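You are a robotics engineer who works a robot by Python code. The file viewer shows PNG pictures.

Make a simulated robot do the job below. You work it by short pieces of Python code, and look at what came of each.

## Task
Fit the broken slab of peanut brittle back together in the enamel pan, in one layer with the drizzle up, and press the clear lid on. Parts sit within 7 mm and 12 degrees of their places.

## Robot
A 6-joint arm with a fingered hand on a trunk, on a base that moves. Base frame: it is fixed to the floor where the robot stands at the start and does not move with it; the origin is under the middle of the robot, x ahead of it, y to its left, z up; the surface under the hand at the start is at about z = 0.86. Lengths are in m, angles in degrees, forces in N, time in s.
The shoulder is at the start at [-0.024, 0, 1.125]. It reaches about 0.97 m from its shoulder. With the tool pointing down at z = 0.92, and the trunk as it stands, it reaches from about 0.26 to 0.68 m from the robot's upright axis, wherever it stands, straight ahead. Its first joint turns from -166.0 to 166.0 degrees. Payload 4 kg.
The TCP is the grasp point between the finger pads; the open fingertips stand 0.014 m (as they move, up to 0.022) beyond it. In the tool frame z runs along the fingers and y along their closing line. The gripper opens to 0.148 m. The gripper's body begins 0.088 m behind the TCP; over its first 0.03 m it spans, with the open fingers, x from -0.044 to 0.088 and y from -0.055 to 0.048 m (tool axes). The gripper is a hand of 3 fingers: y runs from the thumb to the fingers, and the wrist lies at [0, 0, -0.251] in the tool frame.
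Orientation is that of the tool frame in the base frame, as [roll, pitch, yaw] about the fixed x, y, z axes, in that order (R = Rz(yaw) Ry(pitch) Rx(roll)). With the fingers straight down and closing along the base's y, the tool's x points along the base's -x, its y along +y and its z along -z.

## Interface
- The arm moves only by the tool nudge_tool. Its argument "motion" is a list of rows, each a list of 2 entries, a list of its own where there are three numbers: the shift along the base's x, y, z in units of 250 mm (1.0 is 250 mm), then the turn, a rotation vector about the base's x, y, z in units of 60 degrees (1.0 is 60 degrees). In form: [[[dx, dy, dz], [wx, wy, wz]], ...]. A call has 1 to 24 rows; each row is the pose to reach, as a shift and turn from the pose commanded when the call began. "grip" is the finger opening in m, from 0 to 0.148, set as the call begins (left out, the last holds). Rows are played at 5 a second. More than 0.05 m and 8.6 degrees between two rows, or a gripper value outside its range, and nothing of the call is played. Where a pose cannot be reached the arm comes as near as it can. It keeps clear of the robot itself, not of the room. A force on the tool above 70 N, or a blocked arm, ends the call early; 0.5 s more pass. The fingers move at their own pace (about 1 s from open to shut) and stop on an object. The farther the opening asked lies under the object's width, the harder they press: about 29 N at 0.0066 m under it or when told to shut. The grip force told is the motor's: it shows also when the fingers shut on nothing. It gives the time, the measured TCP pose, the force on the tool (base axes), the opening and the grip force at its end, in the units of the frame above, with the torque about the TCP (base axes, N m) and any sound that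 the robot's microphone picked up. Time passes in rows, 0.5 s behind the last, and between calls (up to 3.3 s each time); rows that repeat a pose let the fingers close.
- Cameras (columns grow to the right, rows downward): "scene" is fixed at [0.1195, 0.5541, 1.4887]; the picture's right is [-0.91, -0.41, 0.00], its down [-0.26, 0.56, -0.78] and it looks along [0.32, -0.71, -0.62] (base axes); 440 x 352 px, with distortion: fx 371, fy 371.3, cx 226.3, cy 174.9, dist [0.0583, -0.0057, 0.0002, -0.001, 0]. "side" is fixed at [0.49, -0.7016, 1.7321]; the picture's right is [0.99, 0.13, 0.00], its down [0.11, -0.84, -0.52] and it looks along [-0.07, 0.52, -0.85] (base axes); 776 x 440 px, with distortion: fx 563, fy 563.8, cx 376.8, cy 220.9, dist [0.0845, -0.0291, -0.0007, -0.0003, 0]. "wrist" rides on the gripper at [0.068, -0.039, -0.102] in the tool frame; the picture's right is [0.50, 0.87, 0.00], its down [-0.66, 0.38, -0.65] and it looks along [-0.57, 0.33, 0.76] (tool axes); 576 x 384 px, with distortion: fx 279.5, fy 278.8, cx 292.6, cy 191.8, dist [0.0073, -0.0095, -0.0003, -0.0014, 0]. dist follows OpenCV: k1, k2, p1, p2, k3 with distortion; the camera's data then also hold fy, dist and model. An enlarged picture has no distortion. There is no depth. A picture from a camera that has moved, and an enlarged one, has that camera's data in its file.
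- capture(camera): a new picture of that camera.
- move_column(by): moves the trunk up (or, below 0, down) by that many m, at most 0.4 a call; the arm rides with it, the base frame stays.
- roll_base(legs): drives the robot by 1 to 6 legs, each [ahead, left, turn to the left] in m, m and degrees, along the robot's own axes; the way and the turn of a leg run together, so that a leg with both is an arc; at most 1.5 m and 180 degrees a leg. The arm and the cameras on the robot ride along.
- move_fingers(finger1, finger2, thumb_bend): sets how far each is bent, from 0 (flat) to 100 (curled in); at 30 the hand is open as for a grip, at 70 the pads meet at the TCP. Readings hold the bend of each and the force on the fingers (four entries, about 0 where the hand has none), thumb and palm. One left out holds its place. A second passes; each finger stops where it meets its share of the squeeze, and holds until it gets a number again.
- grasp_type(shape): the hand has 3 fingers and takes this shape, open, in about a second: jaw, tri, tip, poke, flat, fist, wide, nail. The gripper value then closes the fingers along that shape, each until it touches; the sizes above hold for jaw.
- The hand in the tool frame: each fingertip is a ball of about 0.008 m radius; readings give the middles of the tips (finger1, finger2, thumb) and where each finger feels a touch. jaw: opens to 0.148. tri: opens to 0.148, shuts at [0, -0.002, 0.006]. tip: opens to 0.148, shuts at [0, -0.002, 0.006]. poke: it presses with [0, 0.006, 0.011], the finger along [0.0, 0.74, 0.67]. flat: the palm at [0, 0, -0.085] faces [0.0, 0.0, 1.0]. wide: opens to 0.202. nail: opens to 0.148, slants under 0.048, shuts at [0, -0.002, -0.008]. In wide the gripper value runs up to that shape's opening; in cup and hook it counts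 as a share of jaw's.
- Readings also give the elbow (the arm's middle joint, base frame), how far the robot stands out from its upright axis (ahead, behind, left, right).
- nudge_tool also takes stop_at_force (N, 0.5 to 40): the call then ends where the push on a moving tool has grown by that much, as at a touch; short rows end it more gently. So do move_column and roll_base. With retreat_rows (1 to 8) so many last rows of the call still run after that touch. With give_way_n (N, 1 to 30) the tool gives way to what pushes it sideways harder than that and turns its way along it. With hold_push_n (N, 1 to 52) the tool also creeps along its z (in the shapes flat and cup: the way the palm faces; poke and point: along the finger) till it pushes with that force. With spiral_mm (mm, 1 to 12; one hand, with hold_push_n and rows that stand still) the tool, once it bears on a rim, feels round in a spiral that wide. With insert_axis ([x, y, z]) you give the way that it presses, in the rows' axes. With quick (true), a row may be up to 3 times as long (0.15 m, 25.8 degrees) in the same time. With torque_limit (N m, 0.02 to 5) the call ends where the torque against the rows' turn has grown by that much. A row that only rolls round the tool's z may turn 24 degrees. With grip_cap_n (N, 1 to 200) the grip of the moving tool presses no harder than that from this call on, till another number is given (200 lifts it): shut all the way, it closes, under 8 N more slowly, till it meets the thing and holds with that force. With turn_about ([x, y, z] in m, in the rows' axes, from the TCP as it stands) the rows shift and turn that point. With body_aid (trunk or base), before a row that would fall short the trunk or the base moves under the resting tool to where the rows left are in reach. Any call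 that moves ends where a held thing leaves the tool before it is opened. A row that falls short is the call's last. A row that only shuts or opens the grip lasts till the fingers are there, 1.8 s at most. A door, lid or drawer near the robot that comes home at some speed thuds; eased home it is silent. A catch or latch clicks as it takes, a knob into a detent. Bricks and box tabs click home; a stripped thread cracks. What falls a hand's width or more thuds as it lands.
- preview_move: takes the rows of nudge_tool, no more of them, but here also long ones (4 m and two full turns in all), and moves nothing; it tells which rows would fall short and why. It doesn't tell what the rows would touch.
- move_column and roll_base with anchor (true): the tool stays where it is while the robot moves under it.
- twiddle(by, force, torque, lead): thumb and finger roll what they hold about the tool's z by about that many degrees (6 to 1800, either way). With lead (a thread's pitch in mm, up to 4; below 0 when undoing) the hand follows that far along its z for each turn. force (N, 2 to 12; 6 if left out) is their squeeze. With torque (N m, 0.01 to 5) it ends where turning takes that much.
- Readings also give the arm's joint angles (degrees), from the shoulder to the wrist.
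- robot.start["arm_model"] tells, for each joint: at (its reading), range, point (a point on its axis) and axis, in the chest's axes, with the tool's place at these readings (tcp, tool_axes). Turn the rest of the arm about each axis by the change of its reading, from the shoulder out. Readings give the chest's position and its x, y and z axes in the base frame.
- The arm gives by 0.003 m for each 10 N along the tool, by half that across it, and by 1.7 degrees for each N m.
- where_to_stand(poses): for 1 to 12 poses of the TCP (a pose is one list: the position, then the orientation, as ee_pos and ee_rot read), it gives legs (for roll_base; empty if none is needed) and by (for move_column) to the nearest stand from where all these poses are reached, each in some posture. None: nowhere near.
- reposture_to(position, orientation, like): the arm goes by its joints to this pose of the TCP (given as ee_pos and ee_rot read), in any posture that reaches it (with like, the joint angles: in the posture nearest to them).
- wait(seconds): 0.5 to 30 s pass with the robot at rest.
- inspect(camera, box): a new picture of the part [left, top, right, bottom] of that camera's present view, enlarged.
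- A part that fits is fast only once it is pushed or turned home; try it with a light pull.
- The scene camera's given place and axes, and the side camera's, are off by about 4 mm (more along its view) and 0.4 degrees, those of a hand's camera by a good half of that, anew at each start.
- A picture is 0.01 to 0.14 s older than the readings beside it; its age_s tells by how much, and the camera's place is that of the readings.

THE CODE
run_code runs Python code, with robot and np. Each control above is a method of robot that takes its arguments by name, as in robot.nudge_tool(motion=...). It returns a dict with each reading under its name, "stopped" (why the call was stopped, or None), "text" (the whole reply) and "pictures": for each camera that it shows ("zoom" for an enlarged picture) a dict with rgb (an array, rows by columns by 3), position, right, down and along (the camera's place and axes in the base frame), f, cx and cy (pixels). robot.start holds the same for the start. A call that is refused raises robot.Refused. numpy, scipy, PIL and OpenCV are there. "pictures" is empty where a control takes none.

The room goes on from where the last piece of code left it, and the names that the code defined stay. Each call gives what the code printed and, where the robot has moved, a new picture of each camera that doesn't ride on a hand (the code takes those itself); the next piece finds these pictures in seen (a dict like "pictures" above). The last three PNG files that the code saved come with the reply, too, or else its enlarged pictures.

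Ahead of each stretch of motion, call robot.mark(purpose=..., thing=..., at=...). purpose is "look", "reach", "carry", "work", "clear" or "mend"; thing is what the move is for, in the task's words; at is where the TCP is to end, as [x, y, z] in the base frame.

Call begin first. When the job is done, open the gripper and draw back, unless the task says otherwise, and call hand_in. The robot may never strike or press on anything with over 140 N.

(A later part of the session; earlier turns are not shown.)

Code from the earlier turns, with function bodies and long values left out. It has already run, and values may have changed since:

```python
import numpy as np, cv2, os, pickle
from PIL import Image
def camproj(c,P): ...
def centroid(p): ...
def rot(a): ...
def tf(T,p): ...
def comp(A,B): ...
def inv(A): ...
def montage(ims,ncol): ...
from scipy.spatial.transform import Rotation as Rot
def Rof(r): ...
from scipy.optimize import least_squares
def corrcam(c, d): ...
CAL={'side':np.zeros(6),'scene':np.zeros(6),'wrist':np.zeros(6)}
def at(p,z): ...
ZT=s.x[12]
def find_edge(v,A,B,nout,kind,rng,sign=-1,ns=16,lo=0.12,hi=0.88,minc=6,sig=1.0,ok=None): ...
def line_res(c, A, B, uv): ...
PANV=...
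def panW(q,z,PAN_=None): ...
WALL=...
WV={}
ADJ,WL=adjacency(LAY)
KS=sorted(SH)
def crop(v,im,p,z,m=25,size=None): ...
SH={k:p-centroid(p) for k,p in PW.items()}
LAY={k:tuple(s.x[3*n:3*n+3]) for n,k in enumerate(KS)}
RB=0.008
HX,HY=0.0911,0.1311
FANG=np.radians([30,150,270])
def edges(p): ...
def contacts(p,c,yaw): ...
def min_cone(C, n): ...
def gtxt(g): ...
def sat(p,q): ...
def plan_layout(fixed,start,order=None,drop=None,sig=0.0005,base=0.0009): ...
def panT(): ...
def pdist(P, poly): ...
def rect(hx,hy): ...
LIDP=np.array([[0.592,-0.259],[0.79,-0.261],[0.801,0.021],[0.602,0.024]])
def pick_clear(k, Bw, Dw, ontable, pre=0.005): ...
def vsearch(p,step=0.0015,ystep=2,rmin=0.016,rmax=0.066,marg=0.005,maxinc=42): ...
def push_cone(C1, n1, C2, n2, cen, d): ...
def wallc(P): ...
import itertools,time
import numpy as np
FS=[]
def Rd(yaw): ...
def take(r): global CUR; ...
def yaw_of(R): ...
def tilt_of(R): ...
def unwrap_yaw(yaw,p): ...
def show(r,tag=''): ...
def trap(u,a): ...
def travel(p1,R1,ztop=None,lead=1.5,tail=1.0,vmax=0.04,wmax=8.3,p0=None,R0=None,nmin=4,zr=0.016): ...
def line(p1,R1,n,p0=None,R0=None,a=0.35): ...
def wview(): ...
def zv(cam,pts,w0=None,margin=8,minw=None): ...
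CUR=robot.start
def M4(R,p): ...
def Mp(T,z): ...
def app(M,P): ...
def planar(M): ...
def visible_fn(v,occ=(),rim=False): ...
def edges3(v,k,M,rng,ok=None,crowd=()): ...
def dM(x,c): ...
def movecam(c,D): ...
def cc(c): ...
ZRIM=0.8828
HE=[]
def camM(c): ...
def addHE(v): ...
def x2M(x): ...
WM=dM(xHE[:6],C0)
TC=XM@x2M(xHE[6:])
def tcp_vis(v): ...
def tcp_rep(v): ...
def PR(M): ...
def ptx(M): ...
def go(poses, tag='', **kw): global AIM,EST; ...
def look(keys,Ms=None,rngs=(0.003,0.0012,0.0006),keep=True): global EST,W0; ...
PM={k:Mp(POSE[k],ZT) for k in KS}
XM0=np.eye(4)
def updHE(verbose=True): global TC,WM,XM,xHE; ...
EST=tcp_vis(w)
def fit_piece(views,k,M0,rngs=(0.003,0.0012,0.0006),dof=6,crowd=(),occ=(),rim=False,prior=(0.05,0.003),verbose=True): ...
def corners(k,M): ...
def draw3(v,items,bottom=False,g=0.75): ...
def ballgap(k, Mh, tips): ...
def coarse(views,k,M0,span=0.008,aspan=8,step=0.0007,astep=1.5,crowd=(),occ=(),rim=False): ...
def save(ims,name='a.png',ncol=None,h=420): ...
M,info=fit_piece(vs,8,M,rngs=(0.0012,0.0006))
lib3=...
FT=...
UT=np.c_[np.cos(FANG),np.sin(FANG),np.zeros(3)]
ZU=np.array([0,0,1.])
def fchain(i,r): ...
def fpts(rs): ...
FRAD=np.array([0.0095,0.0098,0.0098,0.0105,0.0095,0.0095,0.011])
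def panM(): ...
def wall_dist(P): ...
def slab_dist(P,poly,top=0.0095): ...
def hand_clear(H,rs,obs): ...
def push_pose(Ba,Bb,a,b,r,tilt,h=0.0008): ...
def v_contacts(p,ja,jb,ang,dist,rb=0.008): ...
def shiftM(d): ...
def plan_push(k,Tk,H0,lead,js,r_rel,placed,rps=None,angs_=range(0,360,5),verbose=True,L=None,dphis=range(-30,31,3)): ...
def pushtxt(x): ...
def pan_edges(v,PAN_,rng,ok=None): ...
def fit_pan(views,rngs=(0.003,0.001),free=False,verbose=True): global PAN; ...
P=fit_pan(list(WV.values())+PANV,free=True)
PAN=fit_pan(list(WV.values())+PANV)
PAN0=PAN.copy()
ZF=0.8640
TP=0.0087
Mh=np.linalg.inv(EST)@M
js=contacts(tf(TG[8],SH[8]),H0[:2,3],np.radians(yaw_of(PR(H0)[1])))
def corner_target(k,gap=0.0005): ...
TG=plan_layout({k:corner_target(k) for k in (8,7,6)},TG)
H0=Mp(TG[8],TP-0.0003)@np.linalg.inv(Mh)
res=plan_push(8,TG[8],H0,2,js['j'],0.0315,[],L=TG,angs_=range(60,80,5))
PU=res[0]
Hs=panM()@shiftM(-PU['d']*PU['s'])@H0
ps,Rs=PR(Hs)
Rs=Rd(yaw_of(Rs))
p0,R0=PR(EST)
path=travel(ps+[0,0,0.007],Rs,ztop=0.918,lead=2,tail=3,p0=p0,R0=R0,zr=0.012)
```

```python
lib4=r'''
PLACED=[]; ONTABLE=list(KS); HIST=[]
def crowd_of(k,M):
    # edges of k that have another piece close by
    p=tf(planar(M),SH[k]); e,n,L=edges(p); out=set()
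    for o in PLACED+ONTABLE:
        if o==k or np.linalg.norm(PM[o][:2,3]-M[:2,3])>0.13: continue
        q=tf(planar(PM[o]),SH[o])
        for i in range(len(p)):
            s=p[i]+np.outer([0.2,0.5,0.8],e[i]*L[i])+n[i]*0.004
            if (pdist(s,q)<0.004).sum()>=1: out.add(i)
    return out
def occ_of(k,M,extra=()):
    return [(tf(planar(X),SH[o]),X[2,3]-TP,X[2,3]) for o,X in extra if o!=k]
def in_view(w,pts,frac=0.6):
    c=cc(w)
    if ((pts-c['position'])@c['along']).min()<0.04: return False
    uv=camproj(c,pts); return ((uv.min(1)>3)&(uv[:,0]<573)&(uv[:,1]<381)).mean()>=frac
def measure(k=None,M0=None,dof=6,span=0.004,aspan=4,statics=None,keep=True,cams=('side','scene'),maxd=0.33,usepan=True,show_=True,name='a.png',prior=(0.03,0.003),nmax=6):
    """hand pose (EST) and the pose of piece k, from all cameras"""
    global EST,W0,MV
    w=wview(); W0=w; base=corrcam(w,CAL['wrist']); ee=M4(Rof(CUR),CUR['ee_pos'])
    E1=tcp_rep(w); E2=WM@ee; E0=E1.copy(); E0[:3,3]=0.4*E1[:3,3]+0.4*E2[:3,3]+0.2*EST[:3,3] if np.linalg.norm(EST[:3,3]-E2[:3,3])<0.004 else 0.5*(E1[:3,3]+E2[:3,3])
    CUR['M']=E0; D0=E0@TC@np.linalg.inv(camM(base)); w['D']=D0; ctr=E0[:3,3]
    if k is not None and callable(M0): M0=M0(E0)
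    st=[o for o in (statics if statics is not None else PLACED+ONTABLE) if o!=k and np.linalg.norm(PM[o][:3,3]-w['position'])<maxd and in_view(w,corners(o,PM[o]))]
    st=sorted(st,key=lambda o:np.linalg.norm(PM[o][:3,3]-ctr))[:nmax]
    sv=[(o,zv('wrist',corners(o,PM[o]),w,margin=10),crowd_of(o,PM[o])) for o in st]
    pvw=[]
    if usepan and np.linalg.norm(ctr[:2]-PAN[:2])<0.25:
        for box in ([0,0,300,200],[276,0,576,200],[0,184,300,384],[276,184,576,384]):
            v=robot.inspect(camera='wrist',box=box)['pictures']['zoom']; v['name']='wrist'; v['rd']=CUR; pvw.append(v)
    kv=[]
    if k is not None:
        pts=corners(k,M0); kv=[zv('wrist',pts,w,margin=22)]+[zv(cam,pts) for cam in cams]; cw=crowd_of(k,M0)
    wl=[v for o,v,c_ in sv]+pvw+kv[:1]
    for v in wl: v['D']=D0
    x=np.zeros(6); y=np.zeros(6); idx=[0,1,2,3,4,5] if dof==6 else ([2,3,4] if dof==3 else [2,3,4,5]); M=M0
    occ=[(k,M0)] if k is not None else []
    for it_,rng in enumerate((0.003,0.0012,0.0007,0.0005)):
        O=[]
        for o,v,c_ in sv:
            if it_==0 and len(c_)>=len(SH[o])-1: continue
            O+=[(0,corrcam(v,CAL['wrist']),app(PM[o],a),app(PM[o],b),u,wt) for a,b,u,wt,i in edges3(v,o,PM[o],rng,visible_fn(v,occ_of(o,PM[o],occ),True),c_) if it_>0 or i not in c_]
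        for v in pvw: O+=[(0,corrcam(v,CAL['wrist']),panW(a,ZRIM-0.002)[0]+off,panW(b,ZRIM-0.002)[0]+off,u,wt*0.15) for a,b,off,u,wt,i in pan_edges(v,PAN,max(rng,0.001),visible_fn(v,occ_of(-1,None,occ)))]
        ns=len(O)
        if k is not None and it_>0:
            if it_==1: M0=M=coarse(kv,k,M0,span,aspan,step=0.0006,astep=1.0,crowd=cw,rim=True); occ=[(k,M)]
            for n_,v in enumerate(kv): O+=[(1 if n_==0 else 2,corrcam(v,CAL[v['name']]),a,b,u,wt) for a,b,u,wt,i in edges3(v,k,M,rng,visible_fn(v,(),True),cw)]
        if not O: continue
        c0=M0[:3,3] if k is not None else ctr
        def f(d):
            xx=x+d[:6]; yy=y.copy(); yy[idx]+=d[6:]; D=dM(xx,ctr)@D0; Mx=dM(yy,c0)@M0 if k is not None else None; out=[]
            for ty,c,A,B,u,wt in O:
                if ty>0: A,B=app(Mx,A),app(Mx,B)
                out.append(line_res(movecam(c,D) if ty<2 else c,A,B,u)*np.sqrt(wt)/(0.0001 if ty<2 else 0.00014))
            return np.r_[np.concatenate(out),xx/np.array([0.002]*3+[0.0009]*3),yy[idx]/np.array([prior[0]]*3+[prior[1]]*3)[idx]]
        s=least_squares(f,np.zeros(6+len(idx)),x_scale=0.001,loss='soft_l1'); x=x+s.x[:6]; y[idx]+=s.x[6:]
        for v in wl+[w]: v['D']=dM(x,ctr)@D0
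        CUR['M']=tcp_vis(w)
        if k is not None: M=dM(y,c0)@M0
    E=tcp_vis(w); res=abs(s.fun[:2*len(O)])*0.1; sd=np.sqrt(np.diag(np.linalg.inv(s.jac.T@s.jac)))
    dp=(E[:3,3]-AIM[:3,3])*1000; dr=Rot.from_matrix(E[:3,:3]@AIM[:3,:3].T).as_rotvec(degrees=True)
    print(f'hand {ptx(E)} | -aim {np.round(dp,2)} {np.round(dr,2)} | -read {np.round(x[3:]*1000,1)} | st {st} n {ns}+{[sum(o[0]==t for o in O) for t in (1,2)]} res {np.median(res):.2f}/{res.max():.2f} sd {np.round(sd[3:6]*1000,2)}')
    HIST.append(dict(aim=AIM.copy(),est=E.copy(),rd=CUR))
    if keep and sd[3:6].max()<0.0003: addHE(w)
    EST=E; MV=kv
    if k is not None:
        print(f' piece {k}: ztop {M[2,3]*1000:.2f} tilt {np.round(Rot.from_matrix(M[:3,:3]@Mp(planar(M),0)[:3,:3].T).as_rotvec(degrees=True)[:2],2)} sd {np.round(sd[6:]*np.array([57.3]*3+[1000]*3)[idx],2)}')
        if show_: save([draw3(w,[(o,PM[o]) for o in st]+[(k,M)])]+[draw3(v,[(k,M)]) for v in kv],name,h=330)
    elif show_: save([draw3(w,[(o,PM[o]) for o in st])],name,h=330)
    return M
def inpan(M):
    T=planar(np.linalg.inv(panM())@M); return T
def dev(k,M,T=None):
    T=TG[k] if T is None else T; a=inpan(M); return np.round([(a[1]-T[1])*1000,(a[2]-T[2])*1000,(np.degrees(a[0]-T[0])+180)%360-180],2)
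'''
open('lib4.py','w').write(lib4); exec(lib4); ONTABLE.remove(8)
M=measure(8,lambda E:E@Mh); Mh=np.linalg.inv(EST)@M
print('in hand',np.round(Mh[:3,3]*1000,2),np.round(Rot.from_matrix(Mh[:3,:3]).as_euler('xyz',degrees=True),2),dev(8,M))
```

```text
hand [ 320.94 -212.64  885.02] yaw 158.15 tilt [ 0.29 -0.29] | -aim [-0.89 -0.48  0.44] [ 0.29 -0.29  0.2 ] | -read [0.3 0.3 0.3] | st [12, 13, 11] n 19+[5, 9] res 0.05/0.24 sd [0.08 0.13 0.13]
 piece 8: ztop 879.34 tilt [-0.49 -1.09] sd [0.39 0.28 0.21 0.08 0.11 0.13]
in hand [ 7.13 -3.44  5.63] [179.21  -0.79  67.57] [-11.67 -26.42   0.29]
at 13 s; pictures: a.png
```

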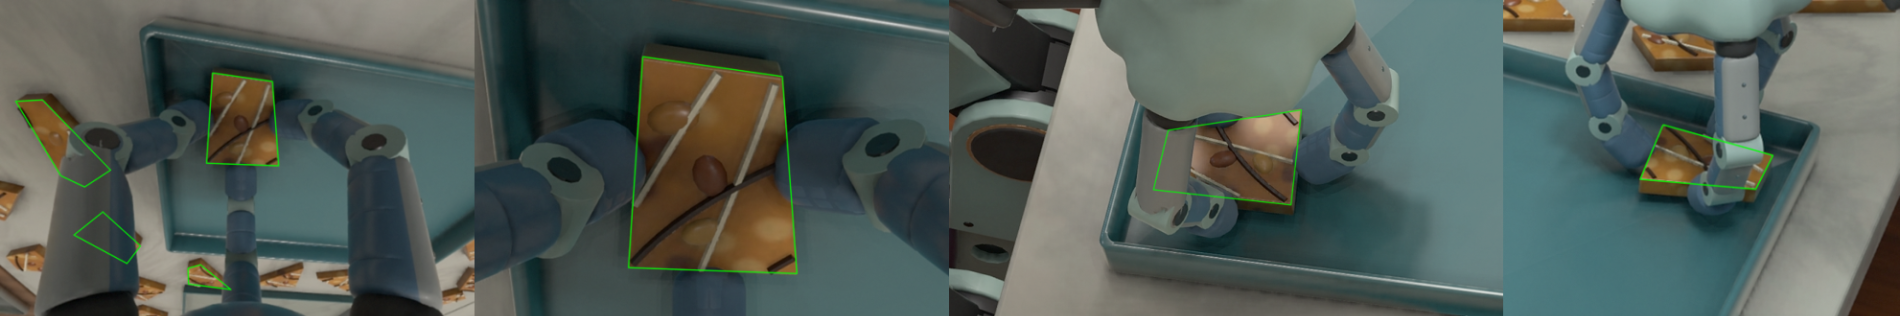

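```python
p0,R0=PR(EST); Rs=Rd(yaw_of(R0)); 
poses=[(np.array([p0[0],p0[1],z]),R0) for z in (0.882,0.8795,0.878,0.877,0.876,0.875,0.874)]
r=go(poses,'set',stop_at_force=2.0)
M=measure(8,lambda E:E@Mh); Mh=np.linalg.inv(EST)@M
print('in hand',np.round(Mh[:3,3]*1000,2),np.round(Rot.from_matrix(Mh[:3,:3]).as_euler('xyz',degrees=True),2),dev(8,M))
```

```text
set t 14.2 pos [0.3211, -0.2131, 0.8796] rot [179.8, 0.2, 157.9] F [-0.3, 0.5, 0.5] w 0.0393 gf 8.2 bend [61.0, 61.0, 59.0] r [24.7 24.6 26.5] z [5.1 4.9 5.1] ff [6.8, 2.9, 0.1, 0.0, 7.8, 0.0] j7 -109.0 STOP stopped in row 4: the force on the tool changed by as much as was asked; the commanded pose now lies on the row's line, as far along as the tool got
hand [ 321.48 -212.66  878.52] yaw 158.12 tilt [ 0.21 -0.27] | -aim [ 0.54 -0.02  4.52] [-0.08  0.02 -0.03] | -read [ 0.4 -1.1 -0.4] | st [12, 13, 11] n 17+[5, 8] res 0.05/0.18 sd [0.08 0.12 0.13]
 piece 8: ztop 873.00 tilt [-0.25 -0.21] sd [0.36 0.24 0.2  0.08 0.11 0.12]
in hand [ 7.02 -3.37  5.48] [-179.93   -0.46   67.57] [-12.34 -26.42   0.27]
at 14 s; pictures: scene, side, a.png
```

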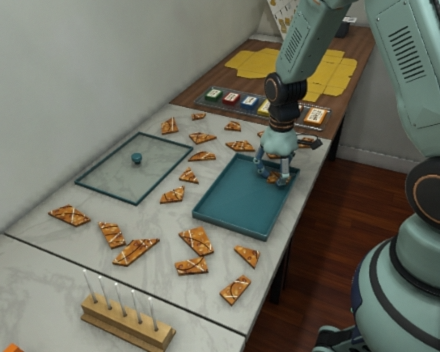

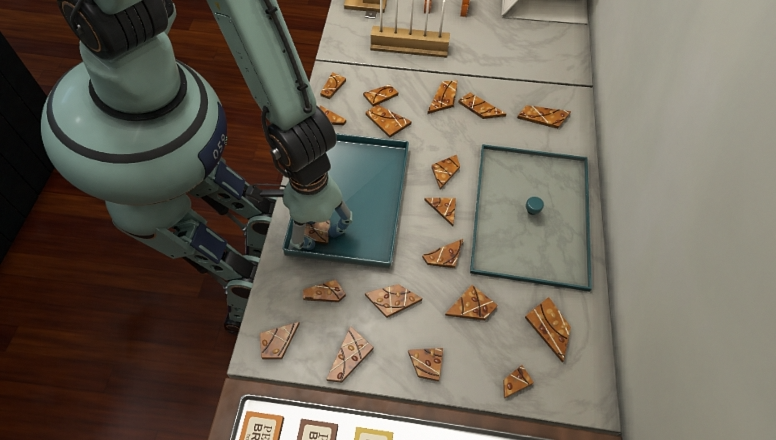

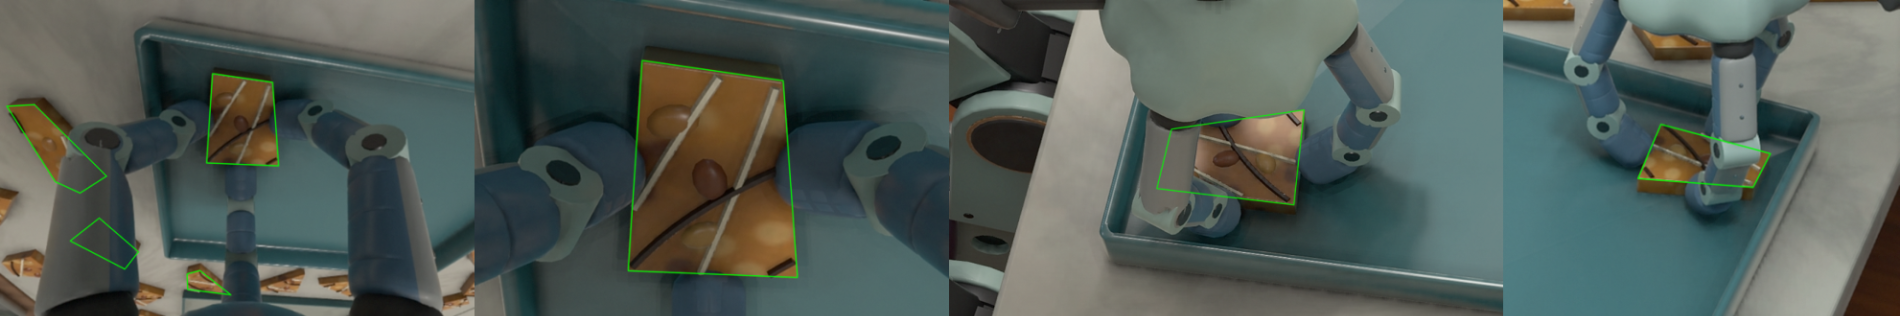

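```python
ZF=0.8646; TP=0.0084; ZTP=ZF+TP
lib5=r'''
def obs_of(k): return [tf(inpan(PM[o]),SH[o]) for o in PLACED if o!=k and np.linalg.norm(np.array(inpan(PM[o])[1:])-TG[k][1:])<0.17]
def push_rows(k,M,PU,rel,short=0.007,nt=5,back=0.0012,h=0.0008,vstep=0.007):
    iP=np.linalg.inv(panM()); H=iP@EST; T=inpan(M); a,b=PU['a'],PU['b']; rs=np.broadcast_to(rel,3)
    B=app(H,UT*rs[:,None]+ZU*0.006)[:,:2]; X=comp(T,inv(TG[k])); d=np.array(TG[k][1:])-T[1:]; dist=np.linalg.norm(d); d/=dist
    A1,B1=tf(X,PU['Ba'])-d*back,tf(X,PU['Bb'])-d*back; out=[]
    out.append(push_pose(B[a],B[b],a,b,rs,0,h))
    for q in trap(np.arange(1,nt+1)/nt,0.25):
        u=np.clip((q-0.35)/0.65,0,1); out.append(push_pose(B[a]+(A1-B[a])*u,B[b]+(B1-B[b])*u,a,b,rs,PU['tilt']*q,h))
    A2,B2=PU['Ba']-d*short,PU['Bb']-d*short; n=max(3,int(np.ceil((dist-short)/vstep))+1); n0=len(out)
    for u in trap(np.arange(1,n+1)/n,0.35): out.append(push_pose(A1+(A2-A1)*u,B1+(B2-B1)*u,a,b,rs,PU['tilt'],h))
    obs=obs_of(k); p=tf(T,SH[k])
    cl=np.array([[hand_clear(x,rs,obs)[0].min(),min(0.099,hand_clear(x,rs,obs)[1].min())] for x in out])
    print('clear wall/laid',np.round(cl.min(0)*1000,1),'to piece',[np.round((slab_dist(app(x,fpts(rs)),p,0.0084)-FRAD).min(1)*1000,1).tolist() for x in out[:n0]])
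    return [PR(panM()@x) for x in out]
def flat(M,z=None): return Mp(planar(M),ZTP if z is None else z)
'''
exec(lib5); open('lib5.py','w').write(lib5)
poses=push_rows(8,M,PU,0.0315)
for p,R in poses: print(np.round(p*1000,1),round(yaw_of(R),1),np.round(tilt_of(R),1))
```

```text
clear wall/laid [ 2.1 99. ] to piece [[1.2, 5.8, 2.1], [1.2, 5.8, 2.5], [1.3, 5.7, 4.6], [1.4, 3.8, 8.2], [1.3, 1.8, 11.9], [1.2, 0.9, 13.5]]
[ 321.5 -212.6  879.4] 158.1 [-0.  0. -0.]
[ 321.6 -212.4  880.1] 158.1 [-2.4  1.   0. ]
[ 321.8 -211.7  881.7] 157.9 [-8.2  3.3 -0. ]
[ 320.3 -212.2  883.3] 154.2 [-13.7   6.6   0. ]
[ 319.1 -212.5  884.7] 150.7 [-18.7  10.5  -0. ]
[ 318.7 -212.6  885.3] 149.2 [-20.6  12.3  -0. ]
[ 317.8 -214.4  885.3] 149.2 [-20.6  12.3  -0. ]
[ 315.2 -219.9  885.3] 149.1 [-20.6  12.3  -0. ]
[ 312.1 -226.4  885.3] 149.0 [-20.6  12.3  -0. ]
[ 309.5 -231.8  885.3] 149.0 [-20.6  12.4  -0. ]
[ 308.7 -233.7  885.3] 148.9 [-20.6  12.4   0. ]
at 14 s; pictures: none, as the robot has not moved
```

```python
robot.mark(purpose='work',thing='slide piece 8 into its corner of the pan',at=[float(x) for x in (panM()@PU['H'])[:3,3]])
r=go(poses,'push',grip=0.047,stop_at_force=6)
T=np.array(TG[8]); T[1:]-=PU['d']*0.0065
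M=measure(8,panM()@Mp(T,TP),dof=3,span=0.006,aspan=8); print(dev(8,M))
print(CUR.get('touch'),ballgap(8,np.linalg.inv(EST)@M,np.array(CUR['fingertips'])))
```

```text
push t 17.1 pos [0.3089, -0.2344, 0.885] rot [-156.1, -0.1, 148.6] F [0.0, 0.5, 0.0] w 0.0482 gf 0.0 bend [58.0, 58.0, 57.0] r [31.5 31.  31.8] z [5.7 5.2 6.7] ff [0.1, 0.0, 0.0, 0.0, 0.0, 0.1] j7 -45.4 
hand [ 308.28 -234.06  885.81] yaw 148.75 tilt [-20.32  12.54] | -aim [-0.37 -0.36  0.52] [ 0.2   0.09 -0.23] | -read [-0.3 -0.5  0.2] | st [12, 13, 16, 17] n 17+[5, 7] res 0.06/0.22 sd [0.11 0.09 0.17]
 piece 8: ztop 873.00 tilt [0. 0.] sd [0.16 0.1  0.09]
[-1.94 -6.43 -0.28]
None (array([7.57, 8.28, 9.57]), array([ 1.09,  1.94, 19.56]))
at 17 s; pictures: scene, side, a.png
```

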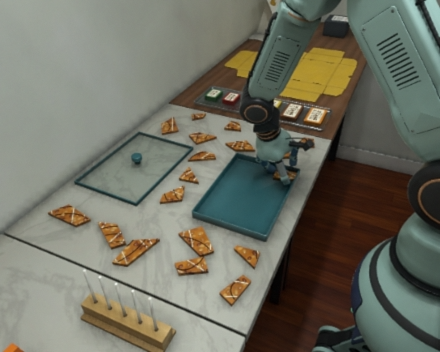

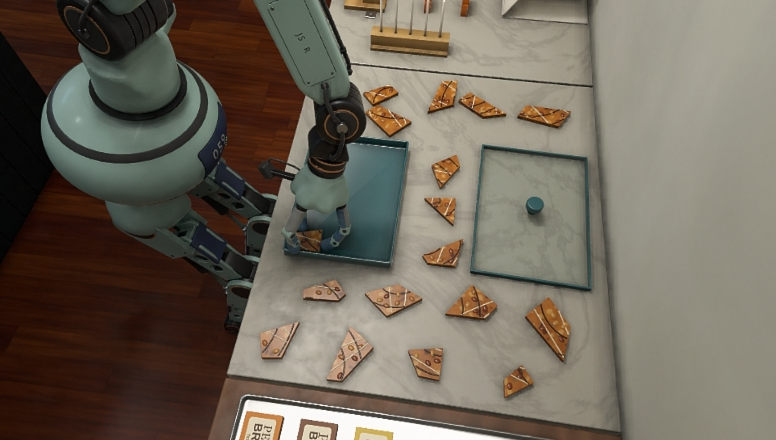

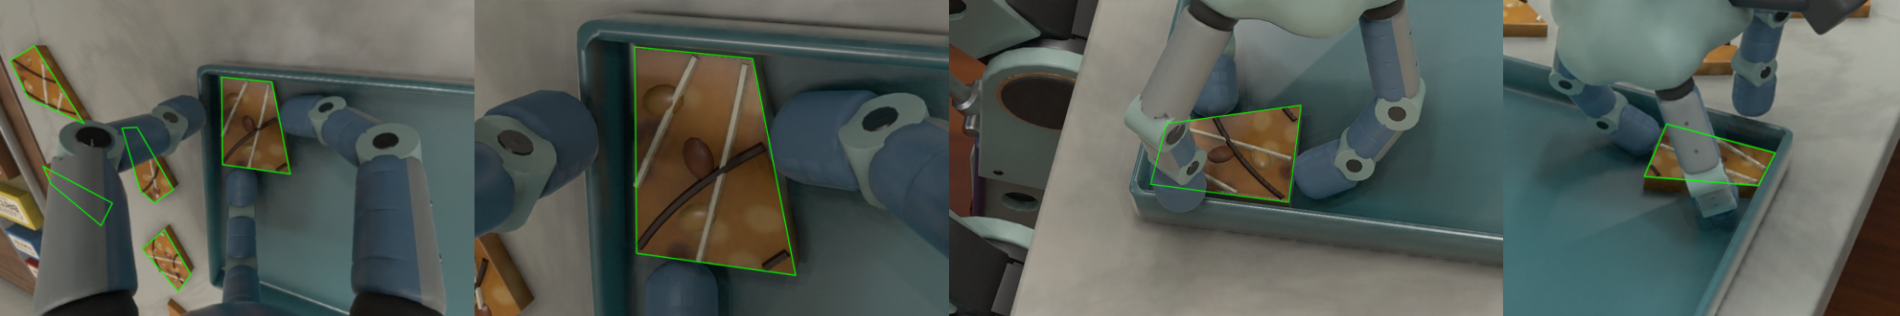

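```python
def finish(k,M,T=None,extra=0.0,h=None,tag='home',saf=3.0):
    T=TG[k] if T is None else T
    X=panM()@Mp(T,TP)@np.linalg.inv(flat(M)); H1=X@EST; p1,R1=PR(H1); p0,R0=PR(EST); d=X@np.r_[M[:3,3],1]-np.r_[M[:3,3],1]; p1[:2]+=extra*d[:2]/np.linalg.norm(d[:2])
    if h is not None: p1[2]+=h
    return go(line(p1,R1,4,p0,R0,a=0.3),tag,stop_at_force=saf)
r=finish(8,M,h=-0.0004)
M=measure(8,panM()@Mp(TG[8],TP),dof=3,span=0.003,aspan=3); print(dev(8,M))
```

```text
home t 18.1 pos [0.3062, -0.241, 0.8862] rot [-156.1, 0.1, 149.1] F [0.2, -0.6, 0.1] w 0.0482 gf 0.0 bend [58.0, 58.0, 57.0] r [31.5 31.  31.8] z [5.7 5.2 6.7] ff [0.1, 0.2, 0.0, 0.0, 0.0, 0.0] j7 -46.2 
hand [ 305.83 -240.37  885.8 ] yaw 149.23 tilt [-20.42  12.35] | -aim [-0.46  0.07  0.38] [-0.   -0.02  0.2 ] | -read [-0.5 -0.6  0.1] | st [12, 16, 13, 17] n 18+[4, 6] res 0.04/0.20 sd [0.11 0.09 0.16]
 piece 8: ztop 873.00 tilt [0. 0.] sd [0.16 0.1  0.1 ]
[ 0.15 -0.1   0.16]
at 18 s; pictures: scene, side, a.png
```

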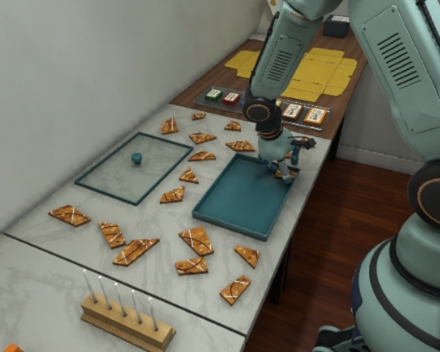

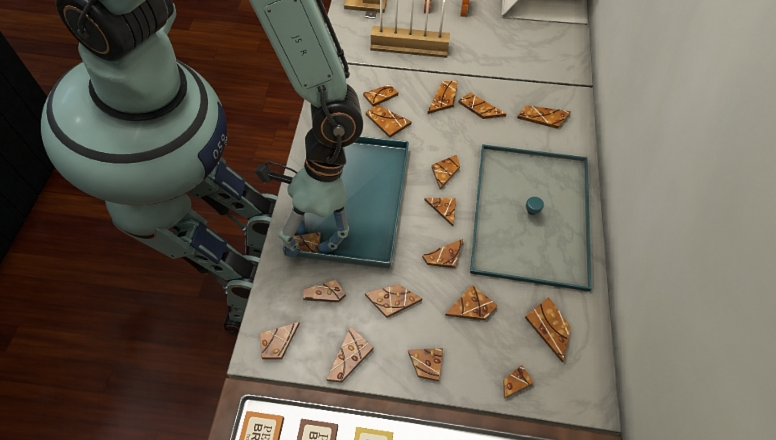

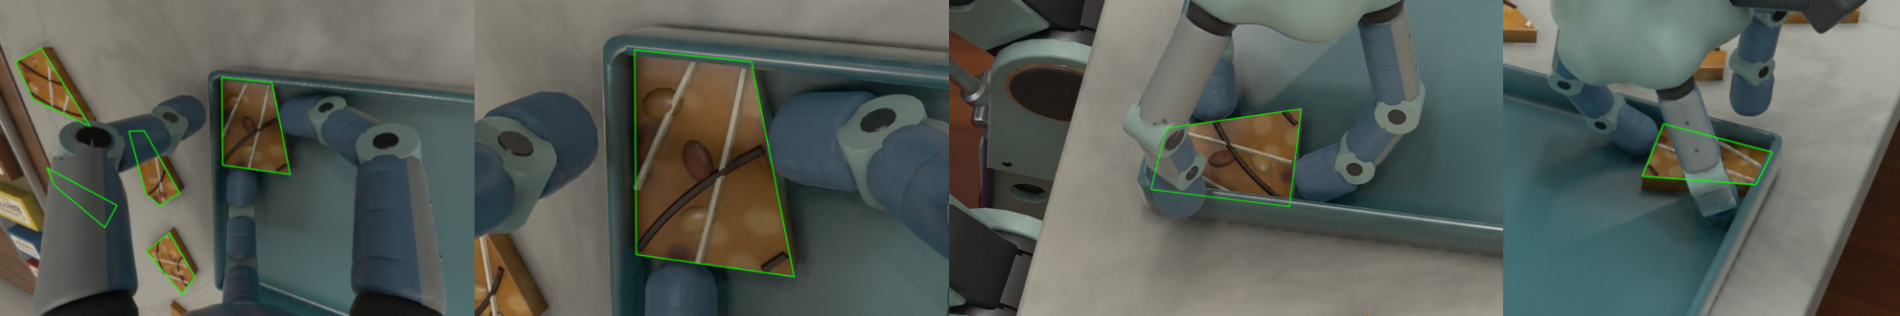

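```python
PM[8]=flat(M); PLACED.append(8); updHE()
lib6=r'''
AM=robot.start['arm_model']; JI=[0,1,3,4,5,6]; JR=np.array(AM['range'])[JI]
def chestM(shift=(0,0)): 
    return M4(np.array(CUR['chest axes']).T,np.array(CUR['chest position'])+[shift[0],shift[1],0])
def fk(q,Cm):
    M=np.eye(4); ax=[];pt=[]
    for j,qi in zip(JI,q):
        a=np.array(AM['axis'][j]); p=np.array(AM['point'][j]); ax.append(M[:3,:3]@a); pt.append(app(M,p))
        R=Rot.from_rotvec(a*np.radians(qi-AM['at'][j])).as_matrix(); M=M@M4(R,p-R@p)
    T=M@M4(np.array(AM['tool_axes']).T,AM['tcp']); ax=np.array(ax); J=np.vstack([Cm[:3,:3]@np.cross(ax,T[:3,3]-np.array(pt)).T,Cm[:3,:3]@ax.T])
    return Cm@T,J
def ik(H,shift=(0,0),q0=None):
    Cm=chestM(shift); p=H[:3,3]; az=np.degrees(np.arctan2(p[1]-Cm[1,3],p[0]-Cm[0,3]-0.03)); y=(yaw_of(Rot.from_matrix(H[:3,:3]))-az+90)%360-90
    q=np.array([-az,30,95,0,45,90-y]) if q0 is None else np.array(q0,float)
    for it in range(40):
        T,J=fk(q,Cm); e=np.r_[H[:3,3]-T[:3,3],Rot.from_matrix(H[:3,:3]@T[:3,:3].T).as_rotvec()]
        if np.linalg.norm(e)<1e-5: break
        dq=np.linalg.solve(J.T@J+1e-4*np.eye(6),J.T@e); q=q+np.clip(np.degrees(dq),-20,20)
    return q,(np.minimum(q-JR[:,0],JR[:,1]-q) if np.linalg.norm(e)<1e-3 else np.full(6,-99.))
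def table_clear(k,H,rs):
    P=app(H,fpts(rs)); c=1.
    Q=P.copy(); Q[...,2]-=ZT-TP
    for o in ONTABLE:
        if o!=k and np.linalg.norm(PM[o][:2,3]-H[:2,3])<0.17: c=min(c,(slab_dist(Q,tf(planar(PM[o]),SH[o]))-FRAD).min())
    c=min(c,(slab_dist(Q,tf(panT(),rect(HX+0.004,HY+0.004)),0.0222)-FRAD).min(),(slab_dist(Q,LIDP,0.012)-FRAD).min())
    return c
def variant(g,m):
    o=dict(g); o['yaw']=g['yaw']+120*m
    for key in ('r','j','B','C','n','inc','marg','bary','D'): o[key]=np.roll(g[key],m,0)
    if 'lead' in g: o['lead']=(g['lead']+m)%3
    return o
def layout_now():
    L=dict(TG); L.update({o:tuple(np.array(LAY[o])+((np.array(inpan(PM[o]))-LAY[o]+[np.pi,0,0])%[2*np.pi,1e9,1e9]-[np.pi,0,0] if False else np.r_[(inpan(PM[o])[0]-LAY[o][0]+np.pi)%(2*np.pi)-np.pi,np.array(inpan(PM[o])[1:])-LAY[o][1:]])) for o in PLACED}); return L
def hand_of(g,z): return M4(Rd(g['yaw']),[*g['c'],z])
def arm_cost(k,g,Hs,shift=(0,0),pre=0.004):
    Hp=PM[k]@np.linalg.inv(Mp(TG[k],TP))@hand_of(g,0.0146); qs=[];mg=[]
    for H in [Hp]+Hs:
        q,m=ik(H,shift); qs.append(q); mg.append(m)
    mg=np.array(mg); tc=min(table_clear(k,Hp,g['r']+pre),table_clear(k,Hp,g['r']))
    y=[unwrap_yaw(yaw_of(PR(H)[1]),H[:3,3]) for H in [EST,Hp,Hs[0]]]; turn=abs(y[1]-y[0]),abs(y[2]-y[1])
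    cost=0.04*turn[0]+0.04*turn[1]+0.5*max(0,turn[0]-165)+3*max(0,turn[1]-178)+3*max(0,8-mg[:,5].min())+500*(mg[:,5].min()<2)+2*max(0,3-mg[1:,2].min())+4000*max(0,0.002-tc)+200*(tc<-0.001)+1.0*max(0,18-min(abs(q[4]) for q in qs))
    return cost,dict(Hp=Hp,turn=np.round(turn),j7=[round(q[5]) for q in qs],j4=[round(q[2]) for q in qs],j6=[round(q[4]) for q in qs],tc=tc)
def cands2d(k,L,mode,n=8,maxinc=42):
    p=tf(L[k],SH[k]); S=vsearch(p,maxinc=maxinc); cen=centroid(p); obs=obs_of(k)
    T=comp(planar(PM[k]),inv(L[k])); pk=pick_clear(k,tf(T,S['B']),S['D']@rot(T[0]).T,ONTABLE); cost=S['cost']+2000*np.maximum(0,0.003-pk); Bo=S['B']+S['D']*0.0025
    oc=np.full(Bo.shape[:2],1.)
    for q in obs: oc=np.minimum(oc,np.minimum(pdist(Bo,q),pdist(S['B'],q)))
    out=[]
    if mode=='drop':
        wc=np.minimum(wallc(S['B']),wallc(S['B']+S['D']*0.005)).min(1); opts=[(None,cost+1000*(wc<0.0095)+2000*np.maximum(0,0.014-wc))]
    else:
        opts=[]; wq=np.minimum(wallc(S['B']),wallc(S['B']+S['D']*0.012))
        for lead in range(3):
            a,b=(lead+1)%3,(lead+2)%3; m=np.minimum(wq[:,a],wq[:,b]); o=np.minimum(oc[:,a],oc[:,b])
            opts.append((lead,cost+1000*(m<0.001)+1000*(o<0.004)+1000*np.maximum(0,0.012-m)+1000*np.maximum(0,0.011-o)))
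    for lead,c in opts:
        seen_={}
        for i in np.argsort(c)[:3000]:
            if c[i]>500: break
            key=(tuple(S['j'][i]),S['yaw'][i]//10,S['spread'][i]<0.0003)
            if key in seen_: continue
            seen_[key]=1; g={a:b[i] for a,b in S.items()}; g['cost']=c[i]; g['wc']=wallc(g['B']).min()
            if lead is not None: g['lead']=lead
            out.append(g)
    out.sort(key=lambda g:g['cost']); eq=[g for g in out if g['spread']<0.0003][:3]
    return eq+[g for g in out if g['spread']>=0.0003][:n]
def plan_slide(k,shift=(0,0),n=6,opn=0.0025,top=4,maxinc=42,regrip=()):
    L=layout_now(); out=[]
    for g0 in cands2d(k,L,'slide',n,maxinc):
        a0=np.degrees(np.arctan2(*g0['D'][g0['lead']][::-1])); angs_=[int(round(a0/5)*5+d)%360 for d in range(-50,51,10)]
        for m in range(3):
            g=variant(g0,m); H0=hand_of(g,0.0142); rel=g['r']+opn
            c0,info=arm_cost(k,g,[panM()@H0],shift)
            if c0>300: continue
            res=plan_push(k,TG[k],H0,g['lead'],g['j'],rel,PLACED,L=L,angs_=angs_,verbose=False,dphis=range(-24,25,6),rps=[rel]+[np.full(3,x) for x in regrip])
            if not res: continue
            pu=res[0]; c1,info=arm_cost(k,g,[panM()@shiftM(-pu['d']*pu['s'])@H0,panM()@pu['H']],shift)
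            out.append((S_cost(g)+pu['cost']+c1+8*(g['lead']==1),g,pu,info))
    out.sort(key=lambda x:x[0])
    for c,g,pu,info in out[:top]: print(f'{c:.0f} lead {g["lead"]}',gtxt(g),'\n     ',pushtxt(pu),'\n     ',{a:(b if a!='tc' else round(b*1000,1)) for a,b in info.items() if a!='Hp'})
    return out
def S_cost(g): return g['inc'].max()+0.3*g['inc'].mean()+60*max(0,0.18-g['bary'].min())+150*g['spread']+8*(g['spread']>0.0003)+1500*max(0,0.010-g['marg'].min())+0.5*max(0,min_cone(g['C'],g['n'])-12)
_vc=v_contacts
def v_contacts(p,ja,jb,ang,dist,rb=0.008,along=None):
    if ja!=jb: return _vc(p,ja,jb,ang,dist,rb)
    return None
'''
exec(lib6); open('lib6.py','w').write(lib6)
# two fingers on one edge: the free parameter is the place along it
src=open('lib3.py').read()
old="            Ba,Bb,mg=v_contacts(p,js[a],js[b],ang0+np.radians(dphi),dist)\n"
new="""            if js[a]!=js[b]: Ba,Bb,mg=_vc(p,js[a],js[b],ang0+np.radians(dphi),dist)
            else:
                j=js[a]; tm=((B0[a]+B0[b])/2-p[j])@e[j]+dphi*0.0005; sg=np.sign(u@e[j]); Ba,Bb=[p[j]+e[j]*(tm+x*sg*dist/2)+RB*n[j] for x in (-1,1)]; mg=min(tm-dist/2,Ln[j]-tm-dist/2)
"""
assert old in src; src=src.replace(old,new); open('lib3.py','w').write(src); exec(src); _vc=v_contacts
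print(ik(EST)[0].round(1),CUR['joint angles'])
TG=plan_layout({**{k:corner_target(k) for k in (7,6)},8:layout_now()[8]},TG)
t0=time.time(); out=plan_slide(7); print(time.time()-t0)
```

```text
W [ 0.04  0.01 -0.01] [-0.06  0.76  0.58] X [ 0.02  0.11 -0.19] [-0.5  -1.76 -0.4 ] res [0.08 0.04 0.06 0.47 0.72 0.46]
[ 21.9  26.5 122.8 -39.1  34.1 -46.3] [22.1, 26.5, 0.0, 122.8, -39.3, 34.0, -46.2]
91 lead 2 yaw 240 r [54. 16. 54.] edges [3 2 1] inc [29. 18. 30.] marg [ 9. 38.  9.] wall -7 cone 12 bary [0.28 0.37 0.35] 
      cost 31 rp [56.9 18.6 56.9] dphi -6 tilt 16 dir 330 s 28 cone 1 w 0.45 wall 3.3 obs 99.0 mid 1.5 mg 13 pc 14.5 
      {'turn': array([ 47., 137.]), 'j7': [-93, 20, 5], 'j4': [116, 132, 128], 'j6': [29, 21, 36], 'tc': np.float64(6.7)}
97 lead 2 yaw 238 r [58. 16. 50.] edges [3 2 1] inc [27. 20. 32.] marg [11. 33. 11.] wall -7 cone 12 bary [0.32 0.33 0.35] 
      cost 35 rp [61.  18.8 52.7] dphi -12 tilt 18 dir 340 s 26 cone 11 w 0.32 wall 3.6 obs 99.0 mid 2.6 mg 8 pc 9.4 
      {'turn': array([ 45., 137.]), 'j7': [-92, 23, 6], 'j4': [115, 133, 129], 'j6': [30, 20, 37], 'tc': np.float64(6.4)}
98 lead 2 yaw 220 r [36. 36. 36.] edges [3 2 0] inc [ 9. 38. 40.] marg [13. 39. 28.] wall -7 cone 20 bary [0.06 0.49 0.45] 
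      cost 31 rp [38. 38. 38.] dphi 0 tilt 20 dir 320 s 38 cone 3 w 0.35 wall 2.4 obs 99.0 mid 2.3 mg 11 pc 24.9 
      {'turn': array([ 27., 137.]), 'j7': [-73, 42, 21], 'j4': [120, 129, 123], 'j6': [27, 22, 42], 'tc': np.float64(3.5)}
100 lead 2 yaw 218 r [36. 36. 36.] edges [3 2 0] inc [ 7. 40. 38.] marg [15. 37. 29.] wall -7 cone 20 bary [0.07 0.48 0.46] 
      cost 32 rp [38.1 38.2 38. ] dphi 0 tilt 20 dir 320 s 38 cone 4 w 0.37 wall 3.3 obs 99.0 mid 2.4 mg 14 pc 24.9 
      {'turn': array([ 25., 137.]), 'j7': [-71, 44, 22], 'j4': [120, 129, 123], 'j6': [27, 22, 42], 'tc': np.float64(1.5)}
9.75009536743164
at 18 s; pictures: none, as the robot has not moved
```

```python
TC=XM0@x2M(np.r_[np.radians([0.05,0.04,-0.13]),np.array([-0.3,-1.15,-0.84])/1000]); EST=tcp_vis(W0)
def updHE(last=12):
    global WM
    H=HE[-last:]; A=np.array([(h[1]@np.linalg.inv(TC))[:3,3]-0.5*((h[0]@np.linalg.inv(XM0))[:3,3]+h[2][:3,3]) for h in H])
    Rv=np.array([Rot.from_matrix((h[1]@np.linalg.inv(TC))[:3,:3]@(h[0]@np.linalg.inv(XM0))[:3,:3].T).as_rotvec() for h in H])
    WM=M4(np.eye(3),A.mean(0)); print('W',np.round(A.mean(0)*1000,2),np.round(A.std(0)*1000,2),np.round(np.degrees(Rv.mean(0)),2),np.round(np.degrees(Rv.std(0)),2))
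updHE()
bend_of=lambda r:30+40*(0.082-np.asarray(r))/0.074
fs=np.array([f for f in FS if f[3]<0.5]); print(np.round(np.c_[fs[:,0],bend_of(fs[:,1])][::3].T,1))
def retreat(PU,k,back=0.003):
    p0,R0=PR(EST); d=panM()[:3,:3]@np.r_[PU['d'],0]; return [(p0-d*back*0.7+[0,0,0.0015],R0),(p0-d*back*1.3+[0,0,0.010],R0)]
def reach_rows(Hp,dz,pre=(),ztop=0.922,tail=2.5,lead=0.7):
    p0,R0=pre[-1] if len(pre) else PR(EST); p1,R1=PR(Hp)
    return list(pre)+travel(p1+[0,0,dz],R1,ztop=ztop,lead=lead,tail=tail,p0=p0,R0=R0,zr=0.011)
def path_clear(poses,rs,k=None,Mh=None):
    cl=[]; seq=[PR(EST)]+list(poses)
    for (pa,Ra),(pb,Rb) in zip(seq,seq[1:]):
        c=1.
        for p,R in line(pb,Rb,3,pa,Ra,a=0):
            H=M4(R,p); Hq=np.linalg.inv(panM())@H; P=app(Hq,fpts(np.broadcast_to(rs,3)))
            c=min(c,(wall_dist(P)-FRAD).min(),(np.hypot(np.maximum(0,np.linalg.norm(app(panM(),P)[...,:2]-[0.696,-0.118],axis=-1)-0.017),np.maximum(0,P[...,2]-0.042))-FRAD).min())
            if Mh is not None:
                q=SH[k]; q=np.vstack([q+(np.roll(q,-1,0)-q)*u for u in np.arange(0,1,0.125)]); c=min(c,wall_dist(app(Hq@Mh,at(q,-TP))).min())
        cl.append(c)
    return np.round(np.array(cl)*1000).astype(int)
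c_,G7,PU7,info=out[0]; Hp=info['Hp']; print(ptx(Hp))
poses=reach_rows(Hp,0.016,retreat(PU,8)); print(len(poses),path_clear(poses,0.0315),path_clear(poses,0.059))
```

```text
W [ 0.05  1.07 -0.09] [0.37 0.55 0.34] [0.06 0.   0.08] [0.08 0.06 0.06]
[[42.  51.  57.  56.  58.  58. ]
 [42.2 50.7 57.1 55.4 57.3 57.3]]
[416.37  80.33 875.33] yaw -163.66 tilt [-0. -0.]
16 [ 4  6 10 16 28 37 45 54 36 21 25 27 35 42 34 32] [-7 -6 -5  3 16 23 30 37 24 18 31 27 26 24 10  7]
at 18 s; pictures: none, as the robot has not moved
```

```python
poses=reach_rows(Hp,0.020,retreat(PU,8))
robot.mark(purpose='reach',thing='corner piece of brittle (7)',at=[float(x) for x in Hp[:3,3]])
r=go(poses,'over7')
def fingers(rs,tag='fingers'):
    b=bend_of(np.asarray(rs)); r=take(robot.move_fingers(finger1=float(b[0]),finger2=float(b[1]),thumb_bend=float(b[2]))); show(r,tag); print('   asked r',np.round(np.asarray(rs)*1000,1),'bend',np.round(b,1)); return r
r=fingers(G7['r']+0.004)
measure()
def check_placed(keys=None,cams=('side','scene'),pan=True,span=0.002,name='b.png',upd=True):
    global PAN
    ims=[]
    if pan:
        vs=[]
        for cam in cams:
            for q in [(0.093,0.07),(0.093,-0.07),(-0.093,0.07),(-0.093,-0.07),(0,0.133),(0,-0.133)]: vs.append(zv(cam,np.vstack([panW(np.array(q)+d,ZRIM) for d in ([0.02,0.02],[-0.02,-0.02],[0.02,-0.02],[-0.02,0.02])])))
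        P=fit_pan(vs)
        if P is not None and upd: PAN=P
    for k in (PLACED if keys is None else keys):
        M0=PM[k]; vs=[zv(cam,corners(k,M0)) for cam in cams]; cw=crowd_of(k,M0)
        M=coarse(vs,k,M0,span,span*1000,step=0.0005,astep=1,crowd=cw,rim=True) if span>0.002 else M0
        M,info=fit_piece(vs,k,M,rngs=(0.0009,0.0005),dof=3,crowd=cw,rim=True,prior=(0.02,0.001),verbose=False)
        if info is None: print(k,'not seen'); continue
        good=info['sd'][1:].max()<0.00025 and info['sd'][0]<0.008 and info['med']<0.15
        print(k,'dev',dev(k,M),'change',np.round(dev(k,M)-dev(k,M0),2),'n',info['n'],info['edges'],f"res {info['med']:.2f}/{info['mx']:.2f}",'' if good else 'WEAK')
        if good and upd: PM[k]=M
        ims.append(crop(vs[0],draw3(vs[0],[(k,M)]),tf(planar(M),SH[k]),ZTP,size=300))
    if name and ims: Image.fromarray(montage(ims,min(6,len(ims)))).save(name)
check_placed()
```

```text
over7 t 21.7 pos [0.4178, 0.0807, 0.8945] rot [-179.7, 0.1, -164.1] F [-0.3, 0.8, -0.3] w 0.0485 gf 0.0 bend [58.0, 58.0, 57.0] r [31.  31.  31.8] z [4.7 5.2 6.7] ff [0.0, 0.0, 0.0, 0.1, 0.1, 0.1] j7 -92.7 
fingers t 23.0 pos [0.4178, 0.0806, 0.8948] rot [-179.7, 0.2, -164.2] F [-0.9, -0.2, 0.5] w 0.0784 gf 0.0 bend [47.0, 63.0, 45.0] r [51.  20.8 57.3] z [8.1 5.4 6.6] ff [0.0, 0.0, 0.0, 0.0, 0.0, 0.0] j7 -92.7 
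   asked r [58.4 20.1 58.4] bend [42.7 63.4 42.8]
hand [418.68  81.31 894.57] yaw -164.09 tilt [-0.27 -0.18] | -aim [ 2.31  0.98 -0.76] [-0.27 -0.18 -0.44] | -read [ 1.   0.4 -0.1] | st [7, 2, 3, 4] n 18+[0, 0] res 0.03/0.24 sd [0.08 0.09 0.12]
pan: n 23 sides [1, 2, 3] res 0.074 moved [ 0.16 -2.25 -0.06] []
8 dev [ 0.13 -2.4  -0.06] change [ 0.08 -0.22 -0.12] n 7 [0, 1, 2, 3] res 0.07/0.39
at 23 s; pictures: scene, side, a.png, b.png
```

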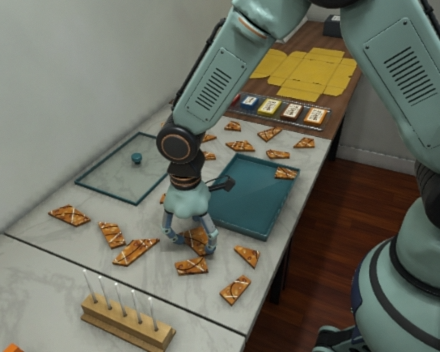

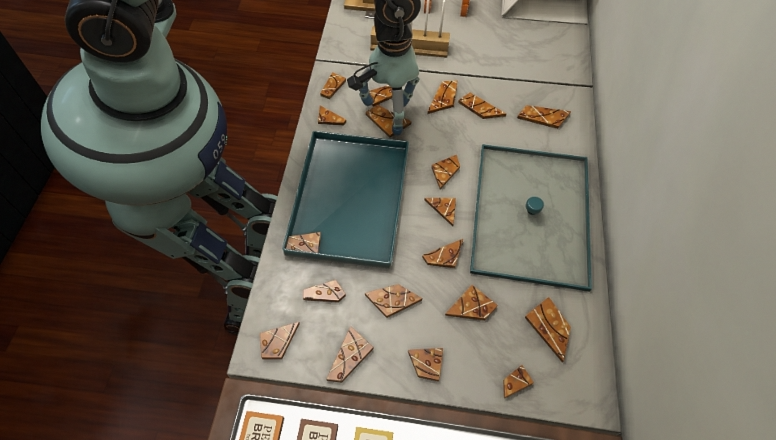

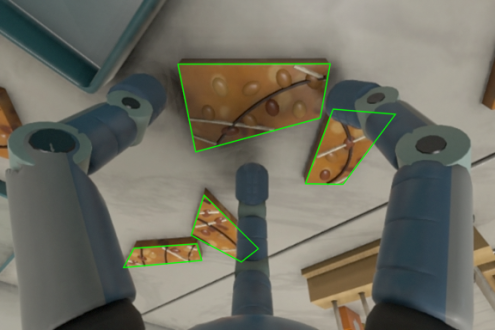

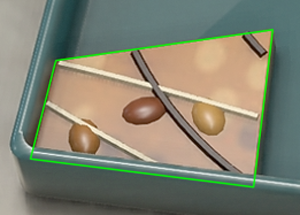

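```python
def strip(v,nm,sgn,P):
    n,h,l=WALL[nm]; t=np.array([-n[1],n[0]]); ss=np.arange(-0.03,0.025,0.00005); ts=np.linspace(-0.006,0.006,24)
    Q=n*(h+ss)[None,:,None]+t*(l*sgn+ts)[:,None,None]
    uv=camproj(cc(v),panW(Q.reshape(-1,2),0.872,P)).reshape(24,-1,2).astype(np.float32)
    im=cv2.remap(v['rgb'],uv[...,0],uv[...,1],cv2.INTER_CUBIC).astype(float).mean(0,keepdims=True).repeat(24,0)
    return np.clip(255*(im/200)**0.8,0,255).astype(np.uint8)
rows=[]
for nm,cam in [('+y','side'),('-y','side'),('+y','scene'),('-y','scene'),('-x','side'),('+x','side')]:
    n,h,l=WALL[nm]; t=np.array([-n[1],n[0]]); st=[]
    for sgn in (-0.55,0.55):
        q=n*h+t*l*sgn; v=zv(cam,np.vstack([panW(q,0.86),panW(q,0.885)]))
        st+=[strip(WV[nm,sgn,cam],nm,sgn,PAN0),strip(v,nm,sgn,PAN0),np.full((3,1100,3),255,np.uint8)]
    im=np.vstack([x[:,:1100] for x in st]+[np.full((22,1100,3),255,np.uint8)]); H_=im.shape[0]-22
    for j in range(-30,25):
        x=(j+30)*20; cv2.line(im,(x,H_),(x,H_+(4 if j%5 else 8)),(0,0,0),1)
        if j%5==0: cv2.putText(im,str(j),(x-6,H_+19),0,0.35,(0,0,0),1)
    cv2.putText(im,nm+' '+cam,(5,20),0,0.6,(255,0,0),2); rows.append(im)
Image.fromarray(np.vstack(rows)).save('a.png'); print(PAN0,PAN)
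save([draw3(zv('scene',corners(8,PM[8])),[]),draw3(zv('side',corners(8,PM[8])),[])],'b.png',h=600)
```

```text
[ 0.36316599 -0.12806469 -0.00834425] [ 0.3633247  -0.13031677 -0.00947819]
at 23 s; pictures: a.png, b.png
```

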